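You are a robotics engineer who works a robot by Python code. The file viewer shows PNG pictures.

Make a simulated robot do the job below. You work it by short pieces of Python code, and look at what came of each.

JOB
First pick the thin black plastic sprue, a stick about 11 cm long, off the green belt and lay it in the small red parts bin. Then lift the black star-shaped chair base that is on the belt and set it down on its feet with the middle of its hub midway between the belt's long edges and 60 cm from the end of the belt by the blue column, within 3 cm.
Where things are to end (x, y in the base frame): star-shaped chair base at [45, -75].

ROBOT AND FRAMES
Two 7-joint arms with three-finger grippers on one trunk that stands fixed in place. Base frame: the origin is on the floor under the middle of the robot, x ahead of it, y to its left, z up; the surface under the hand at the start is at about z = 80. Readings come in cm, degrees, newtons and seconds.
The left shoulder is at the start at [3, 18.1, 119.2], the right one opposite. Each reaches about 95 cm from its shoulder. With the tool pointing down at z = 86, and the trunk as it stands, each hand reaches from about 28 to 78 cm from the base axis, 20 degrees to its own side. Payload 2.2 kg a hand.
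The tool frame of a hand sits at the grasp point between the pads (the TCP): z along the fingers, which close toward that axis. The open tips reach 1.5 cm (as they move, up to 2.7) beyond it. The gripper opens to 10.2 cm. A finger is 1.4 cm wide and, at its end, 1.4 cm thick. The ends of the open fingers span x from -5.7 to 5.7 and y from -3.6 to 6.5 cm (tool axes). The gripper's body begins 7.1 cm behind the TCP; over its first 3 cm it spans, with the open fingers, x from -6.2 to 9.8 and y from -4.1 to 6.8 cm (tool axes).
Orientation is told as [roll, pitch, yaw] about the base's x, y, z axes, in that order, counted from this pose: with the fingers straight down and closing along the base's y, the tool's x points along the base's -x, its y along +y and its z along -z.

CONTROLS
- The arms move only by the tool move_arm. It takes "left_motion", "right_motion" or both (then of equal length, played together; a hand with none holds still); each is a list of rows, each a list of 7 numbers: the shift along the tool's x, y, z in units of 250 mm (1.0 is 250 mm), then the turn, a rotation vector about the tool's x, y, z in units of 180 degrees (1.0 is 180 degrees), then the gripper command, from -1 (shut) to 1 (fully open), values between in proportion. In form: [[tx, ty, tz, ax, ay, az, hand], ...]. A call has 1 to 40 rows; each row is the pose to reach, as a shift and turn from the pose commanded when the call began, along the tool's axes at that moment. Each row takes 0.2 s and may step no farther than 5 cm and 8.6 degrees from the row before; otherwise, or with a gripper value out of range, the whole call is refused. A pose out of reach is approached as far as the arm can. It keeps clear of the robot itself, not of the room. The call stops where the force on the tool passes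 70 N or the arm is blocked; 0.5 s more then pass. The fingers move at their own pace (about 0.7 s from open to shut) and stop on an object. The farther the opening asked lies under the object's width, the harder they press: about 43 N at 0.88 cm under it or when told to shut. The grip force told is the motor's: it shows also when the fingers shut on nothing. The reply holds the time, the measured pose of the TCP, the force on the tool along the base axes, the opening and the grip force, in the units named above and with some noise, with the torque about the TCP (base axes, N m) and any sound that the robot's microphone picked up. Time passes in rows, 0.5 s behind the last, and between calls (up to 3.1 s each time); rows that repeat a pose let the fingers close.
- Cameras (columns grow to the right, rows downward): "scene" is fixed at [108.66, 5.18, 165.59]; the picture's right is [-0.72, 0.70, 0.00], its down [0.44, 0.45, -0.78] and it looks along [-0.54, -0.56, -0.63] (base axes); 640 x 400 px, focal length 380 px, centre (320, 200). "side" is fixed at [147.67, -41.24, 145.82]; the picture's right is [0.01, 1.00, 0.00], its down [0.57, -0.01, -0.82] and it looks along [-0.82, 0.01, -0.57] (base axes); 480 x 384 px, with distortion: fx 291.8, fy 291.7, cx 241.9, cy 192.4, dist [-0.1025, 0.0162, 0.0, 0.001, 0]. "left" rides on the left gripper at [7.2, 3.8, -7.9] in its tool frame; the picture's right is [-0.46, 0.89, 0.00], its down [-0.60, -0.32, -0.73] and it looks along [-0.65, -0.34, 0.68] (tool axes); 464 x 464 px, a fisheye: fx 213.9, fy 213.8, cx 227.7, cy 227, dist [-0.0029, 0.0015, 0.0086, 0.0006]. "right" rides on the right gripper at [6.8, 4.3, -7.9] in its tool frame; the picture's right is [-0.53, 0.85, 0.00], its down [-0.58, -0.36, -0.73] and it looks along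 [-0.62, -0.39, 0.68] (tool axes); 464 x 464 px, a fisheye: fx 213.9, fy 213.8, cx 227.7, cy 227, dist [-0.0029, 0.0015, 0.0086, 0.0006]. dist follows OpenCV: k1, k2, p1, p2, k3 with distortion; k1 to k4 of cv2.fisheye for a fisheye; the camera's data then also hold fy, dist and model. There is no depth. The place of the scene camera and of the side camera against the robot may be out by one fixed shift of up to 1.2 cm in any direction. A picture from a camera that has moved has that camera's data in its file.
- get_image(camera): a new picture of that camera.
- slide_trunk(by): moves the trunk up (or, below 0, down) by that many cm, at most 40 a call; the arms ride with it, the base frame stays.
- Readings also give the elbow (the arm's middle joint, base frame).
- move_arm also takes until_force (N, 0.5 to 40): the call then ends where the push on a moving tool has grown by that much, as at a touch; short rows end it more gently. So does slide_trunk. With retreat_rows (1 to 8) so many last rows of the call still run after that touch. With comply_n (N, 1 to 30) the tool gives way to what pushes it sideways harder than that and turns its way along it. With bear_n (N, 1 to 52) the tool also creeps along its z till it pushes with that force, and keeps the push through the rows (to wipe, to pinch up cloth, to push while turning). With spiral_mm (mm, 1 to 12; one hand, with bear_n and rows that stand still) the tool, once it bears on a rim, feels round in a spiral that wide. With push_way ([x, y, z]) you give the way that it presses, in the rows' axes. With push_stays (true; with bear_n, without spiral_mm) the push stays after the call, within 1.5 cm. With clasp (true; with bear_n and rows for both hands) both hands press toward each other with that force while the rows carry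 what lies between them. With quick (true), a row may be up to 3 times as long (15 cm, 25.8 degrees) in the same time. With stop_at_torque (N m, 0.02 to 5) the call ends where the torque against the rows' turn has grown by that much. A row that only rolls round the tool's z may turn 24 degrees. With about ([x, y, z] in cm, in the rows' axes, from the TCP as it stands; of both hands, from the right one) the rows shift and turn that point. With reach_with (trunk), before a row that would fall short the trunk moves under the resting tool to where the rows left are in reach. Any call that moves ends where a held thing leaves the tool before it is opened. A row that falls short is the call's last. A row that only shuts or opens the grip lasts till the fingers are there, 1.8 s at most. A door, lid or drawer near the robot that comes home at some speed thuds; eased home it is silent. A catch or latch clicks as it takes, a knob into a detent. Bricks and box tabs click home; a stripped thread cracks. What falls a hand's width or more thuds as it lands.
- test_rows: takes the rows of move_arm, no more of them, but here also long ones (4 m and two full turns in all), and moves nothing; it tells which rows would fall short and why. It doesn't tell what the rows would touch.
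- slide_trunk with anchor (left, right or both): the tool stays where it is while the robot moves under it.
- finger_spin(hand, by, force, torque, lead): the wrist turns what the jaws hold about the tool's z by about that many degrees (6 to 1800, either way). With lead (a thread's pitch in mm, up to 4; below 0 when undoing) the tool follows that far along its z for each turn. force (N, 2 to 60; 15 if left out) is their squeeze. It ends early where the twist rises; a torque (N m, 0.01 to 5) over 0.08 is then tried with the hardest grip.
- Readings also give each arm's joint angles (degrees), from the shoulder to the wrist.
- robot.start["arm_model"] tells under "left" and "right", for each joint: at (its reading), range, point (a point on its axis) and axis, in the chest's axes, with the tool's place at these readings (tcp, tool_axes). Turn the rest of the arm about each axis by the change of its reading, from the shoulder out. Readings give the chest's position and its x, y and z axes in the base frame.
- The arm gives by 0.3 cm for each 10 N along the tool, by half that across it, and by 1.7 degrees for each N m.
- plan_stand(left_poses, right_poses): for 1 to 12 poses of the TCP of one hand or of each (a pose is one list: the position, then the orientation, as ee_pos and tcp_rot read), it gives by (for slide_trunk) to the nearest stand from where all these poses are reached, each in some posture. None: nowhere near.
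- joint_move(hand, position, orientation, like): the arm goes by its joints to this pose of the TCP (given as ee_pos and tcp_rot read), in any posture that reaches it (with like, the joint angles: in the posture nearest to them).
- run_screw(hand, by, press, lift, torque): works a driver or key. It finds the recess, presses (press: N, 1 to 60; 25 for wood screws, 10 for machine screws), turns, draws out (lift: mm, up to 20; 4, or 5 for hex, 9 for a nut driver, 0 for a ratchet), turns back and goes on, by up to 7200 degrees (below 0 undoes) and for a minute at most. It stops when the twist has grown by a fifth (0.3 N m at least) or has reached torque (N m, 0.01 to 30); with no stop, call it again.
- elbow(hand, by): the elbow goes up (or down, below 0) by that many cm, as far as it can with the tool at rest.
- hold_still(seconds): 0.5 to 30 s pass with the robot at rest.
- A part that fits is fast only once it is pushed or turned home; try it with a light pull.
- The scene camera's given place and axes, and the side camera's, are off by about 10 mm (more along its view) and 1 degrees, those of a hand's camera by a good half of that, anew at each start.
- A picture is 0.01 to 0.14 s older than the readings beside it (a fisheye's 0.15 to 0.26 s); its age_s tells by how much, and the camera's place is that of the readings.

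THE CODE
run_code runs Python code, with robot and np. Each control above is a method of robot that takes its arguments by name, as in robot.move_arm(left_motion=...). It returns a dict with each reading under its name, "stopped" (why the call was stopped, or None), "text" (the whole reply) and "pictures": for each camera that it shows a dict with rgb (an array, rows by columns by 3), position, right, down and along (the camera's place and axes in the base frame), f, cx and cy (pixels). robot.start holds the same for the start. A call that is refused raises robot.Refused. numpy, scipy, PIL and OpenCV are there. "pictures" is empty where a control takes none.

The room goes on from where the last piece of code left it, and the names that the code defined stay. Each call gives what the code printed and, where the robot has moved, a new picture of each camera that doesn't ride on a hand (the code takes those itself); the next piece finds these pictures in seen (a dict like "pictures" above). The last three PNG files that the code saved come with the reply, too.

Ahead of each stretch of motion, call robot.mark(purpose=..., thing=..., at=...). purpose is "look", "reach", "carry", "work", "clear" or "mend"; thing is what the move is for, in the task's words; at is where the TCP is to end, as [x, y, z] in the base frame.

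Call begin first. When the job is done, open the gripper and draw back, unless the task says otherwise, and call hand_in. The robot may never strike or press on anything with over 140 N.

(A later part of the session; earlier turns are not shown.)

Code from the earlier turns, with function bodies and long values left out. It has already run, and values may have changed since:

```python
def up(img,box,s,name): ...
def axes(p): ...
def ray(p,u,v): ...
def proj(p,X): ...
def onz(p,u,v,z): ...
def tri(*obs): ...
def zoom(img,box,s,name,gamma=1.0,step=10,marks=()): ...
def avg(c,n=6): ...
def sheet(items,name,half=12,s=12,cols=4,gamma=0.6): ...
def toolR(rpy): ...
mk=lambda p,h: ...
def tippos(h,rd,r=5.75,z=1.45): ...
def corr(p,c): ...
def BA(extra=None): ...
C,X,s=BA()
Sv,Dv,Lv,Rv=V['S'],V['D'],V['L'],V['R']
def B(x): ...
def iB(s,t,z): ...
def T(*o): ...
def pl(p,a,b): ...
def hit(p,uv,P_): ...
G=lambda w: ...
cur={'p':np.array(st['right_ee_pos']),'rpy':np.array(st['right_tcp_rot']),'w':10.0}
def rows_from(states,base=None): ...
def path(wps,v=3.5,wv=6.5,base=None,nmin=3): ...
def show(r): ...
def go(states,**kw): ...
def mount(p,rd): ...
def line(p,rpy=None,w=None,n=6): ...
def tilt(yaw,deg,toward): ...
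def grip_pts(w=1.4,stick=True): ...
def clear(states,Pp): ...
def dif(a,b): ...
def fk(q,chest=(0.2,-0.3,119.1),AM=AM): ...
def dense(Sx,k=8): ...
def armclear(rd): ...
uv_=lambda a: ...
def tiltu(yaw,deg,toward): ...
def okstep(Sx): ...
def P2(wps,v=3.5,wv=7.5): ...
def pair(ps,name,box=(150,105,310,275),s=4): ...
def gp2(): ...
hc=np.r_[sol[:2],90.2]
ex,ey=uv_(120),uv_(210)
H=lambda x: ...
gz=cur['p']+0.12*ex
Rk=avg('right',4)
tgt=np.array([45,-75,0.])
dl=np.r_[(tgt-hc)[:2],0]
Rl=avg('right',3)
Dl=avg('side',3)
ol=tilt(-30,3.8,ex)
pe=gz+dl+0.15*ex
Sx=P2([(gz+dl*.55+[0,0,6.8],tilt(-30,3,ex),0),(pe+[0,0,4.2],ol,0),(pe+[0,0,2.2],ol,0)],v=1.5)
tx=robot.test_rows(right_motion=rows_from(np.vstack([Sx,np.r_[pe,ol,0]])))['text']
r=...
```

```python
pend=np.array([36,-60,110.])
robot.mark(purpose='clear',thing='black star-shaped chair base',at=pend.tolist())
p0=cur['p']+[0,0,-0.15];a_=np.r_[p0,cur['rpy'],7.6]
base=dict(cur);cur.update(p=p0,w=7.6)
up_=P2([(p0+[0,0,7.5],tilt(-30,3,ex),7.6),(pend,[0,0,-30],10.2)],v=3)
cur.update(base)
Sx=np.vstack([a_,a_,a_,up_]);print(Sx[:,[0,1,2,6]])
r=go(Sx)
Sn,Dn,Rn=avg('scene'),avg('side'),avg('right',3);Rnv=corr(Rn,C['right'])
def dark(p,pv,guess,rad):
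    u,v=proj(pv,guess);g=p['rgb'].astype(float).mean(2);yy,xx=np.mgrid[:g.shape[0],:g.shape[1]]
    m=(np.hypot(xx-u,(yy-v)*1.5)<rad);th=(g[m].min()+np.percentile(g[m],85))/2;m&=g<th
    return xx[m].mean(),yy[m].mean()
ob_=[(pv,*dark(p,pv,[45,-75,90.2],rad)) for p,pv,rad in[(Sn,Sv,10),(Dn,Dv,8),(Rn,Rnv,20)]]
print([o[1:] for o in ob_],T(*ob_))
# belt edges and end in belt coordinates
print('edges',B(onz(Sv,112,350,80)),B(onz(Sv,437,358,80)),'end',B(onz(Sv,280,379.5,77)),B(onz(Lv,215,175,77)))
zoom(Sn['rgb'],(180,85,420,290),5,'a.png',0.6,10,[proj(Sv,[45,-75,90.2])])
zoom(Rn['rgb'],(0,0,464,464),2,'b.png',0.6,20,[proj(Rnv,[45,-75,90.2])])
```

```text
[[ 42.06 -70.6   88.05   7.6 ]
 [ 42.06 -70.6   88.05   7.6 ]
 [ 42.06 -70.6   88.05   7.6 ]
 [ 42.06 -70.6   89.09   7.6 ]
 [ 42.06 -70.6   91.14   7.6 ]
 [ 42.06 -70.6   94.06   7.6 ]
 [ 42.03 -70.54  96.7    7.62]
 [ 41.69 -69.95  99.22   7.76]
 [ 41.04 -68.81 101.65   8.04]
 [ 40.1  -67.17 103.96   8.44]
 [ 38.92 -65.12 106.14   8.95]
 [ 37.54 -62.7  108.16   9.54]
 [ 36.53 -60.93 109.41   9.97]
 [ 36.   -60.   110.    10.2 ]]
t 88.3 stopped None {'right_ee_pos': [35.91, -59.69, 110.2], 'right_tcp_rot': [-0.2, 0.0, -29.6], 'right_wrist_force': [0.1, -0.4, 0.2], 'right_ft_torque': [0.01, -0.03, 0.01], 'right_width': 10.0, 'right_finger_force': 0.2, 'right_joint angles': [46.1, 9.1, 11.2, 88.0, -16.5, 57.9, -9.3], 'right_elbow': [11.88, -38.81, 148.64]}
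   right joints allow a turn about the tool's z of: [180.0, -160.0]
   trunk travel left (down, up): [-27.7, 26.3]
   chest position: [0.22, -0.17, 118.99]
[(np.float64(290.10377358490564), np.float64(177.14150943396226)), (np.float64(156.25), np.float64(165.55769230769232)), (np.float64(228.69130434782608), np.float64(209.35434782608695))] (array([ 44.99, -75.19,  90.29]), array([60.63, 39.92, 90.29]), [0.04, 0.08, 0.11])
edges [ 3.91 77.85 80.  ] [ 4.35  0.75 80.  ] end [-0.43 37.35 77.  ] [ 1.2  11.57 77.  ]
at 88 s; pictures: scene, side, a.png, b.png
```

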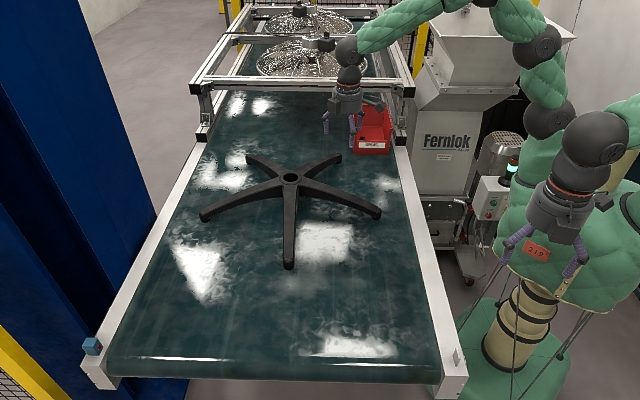

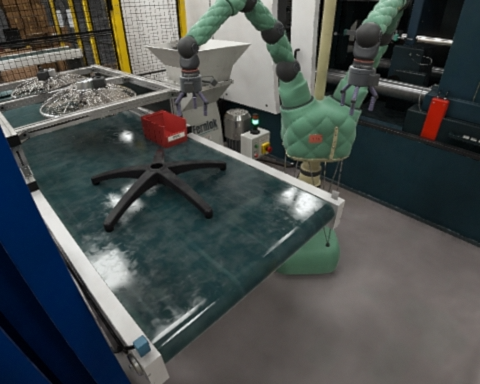

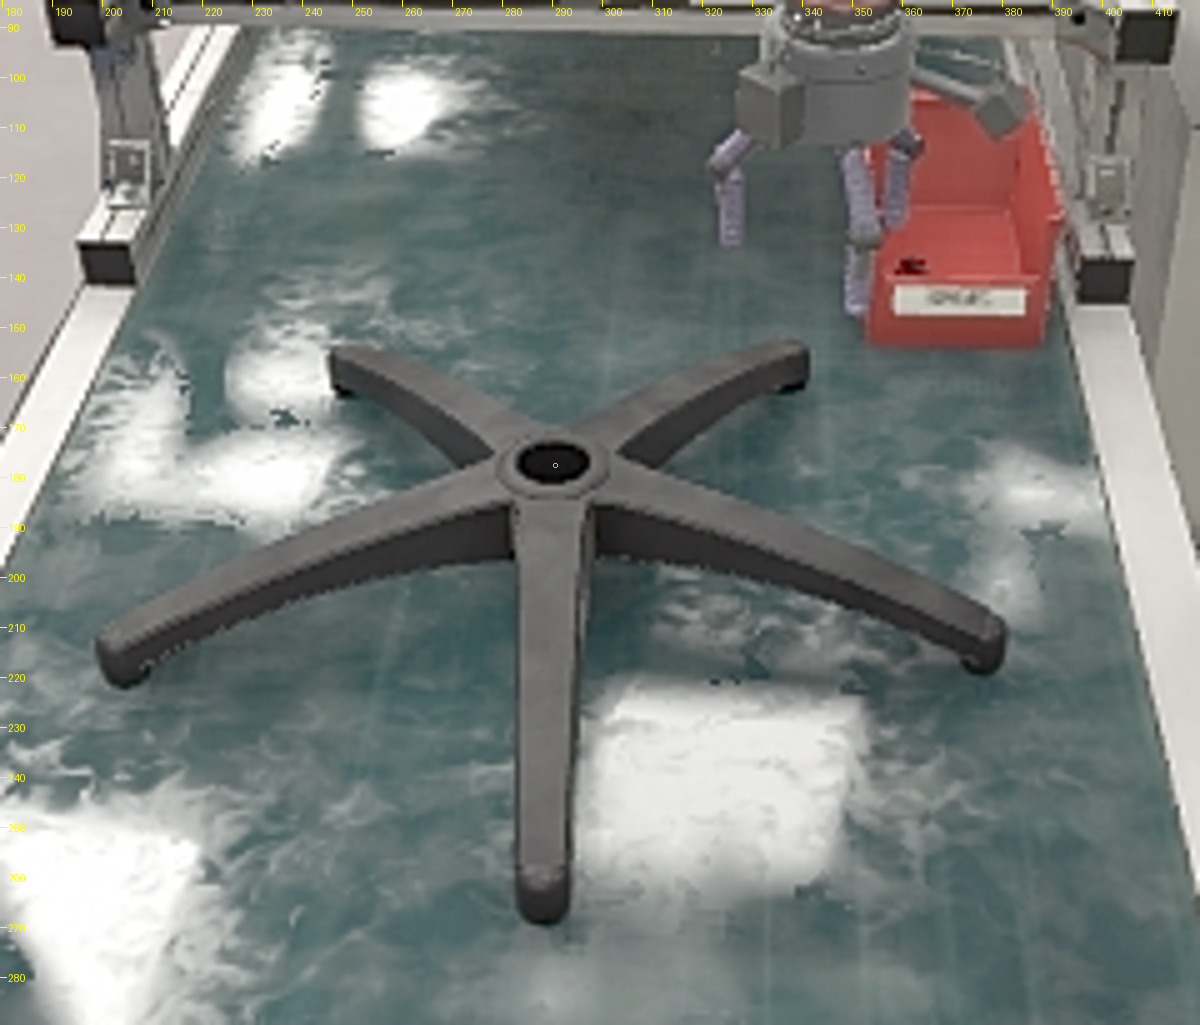

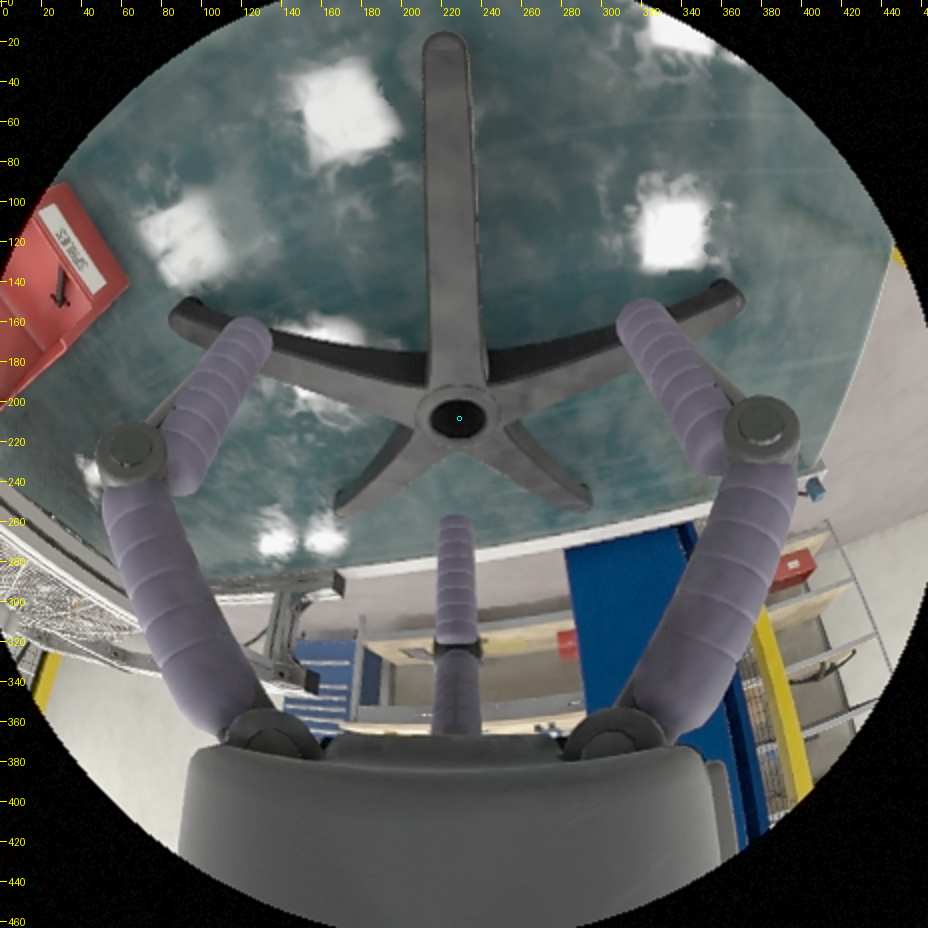

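Request:
hand_in()

```text
Handed in.
```

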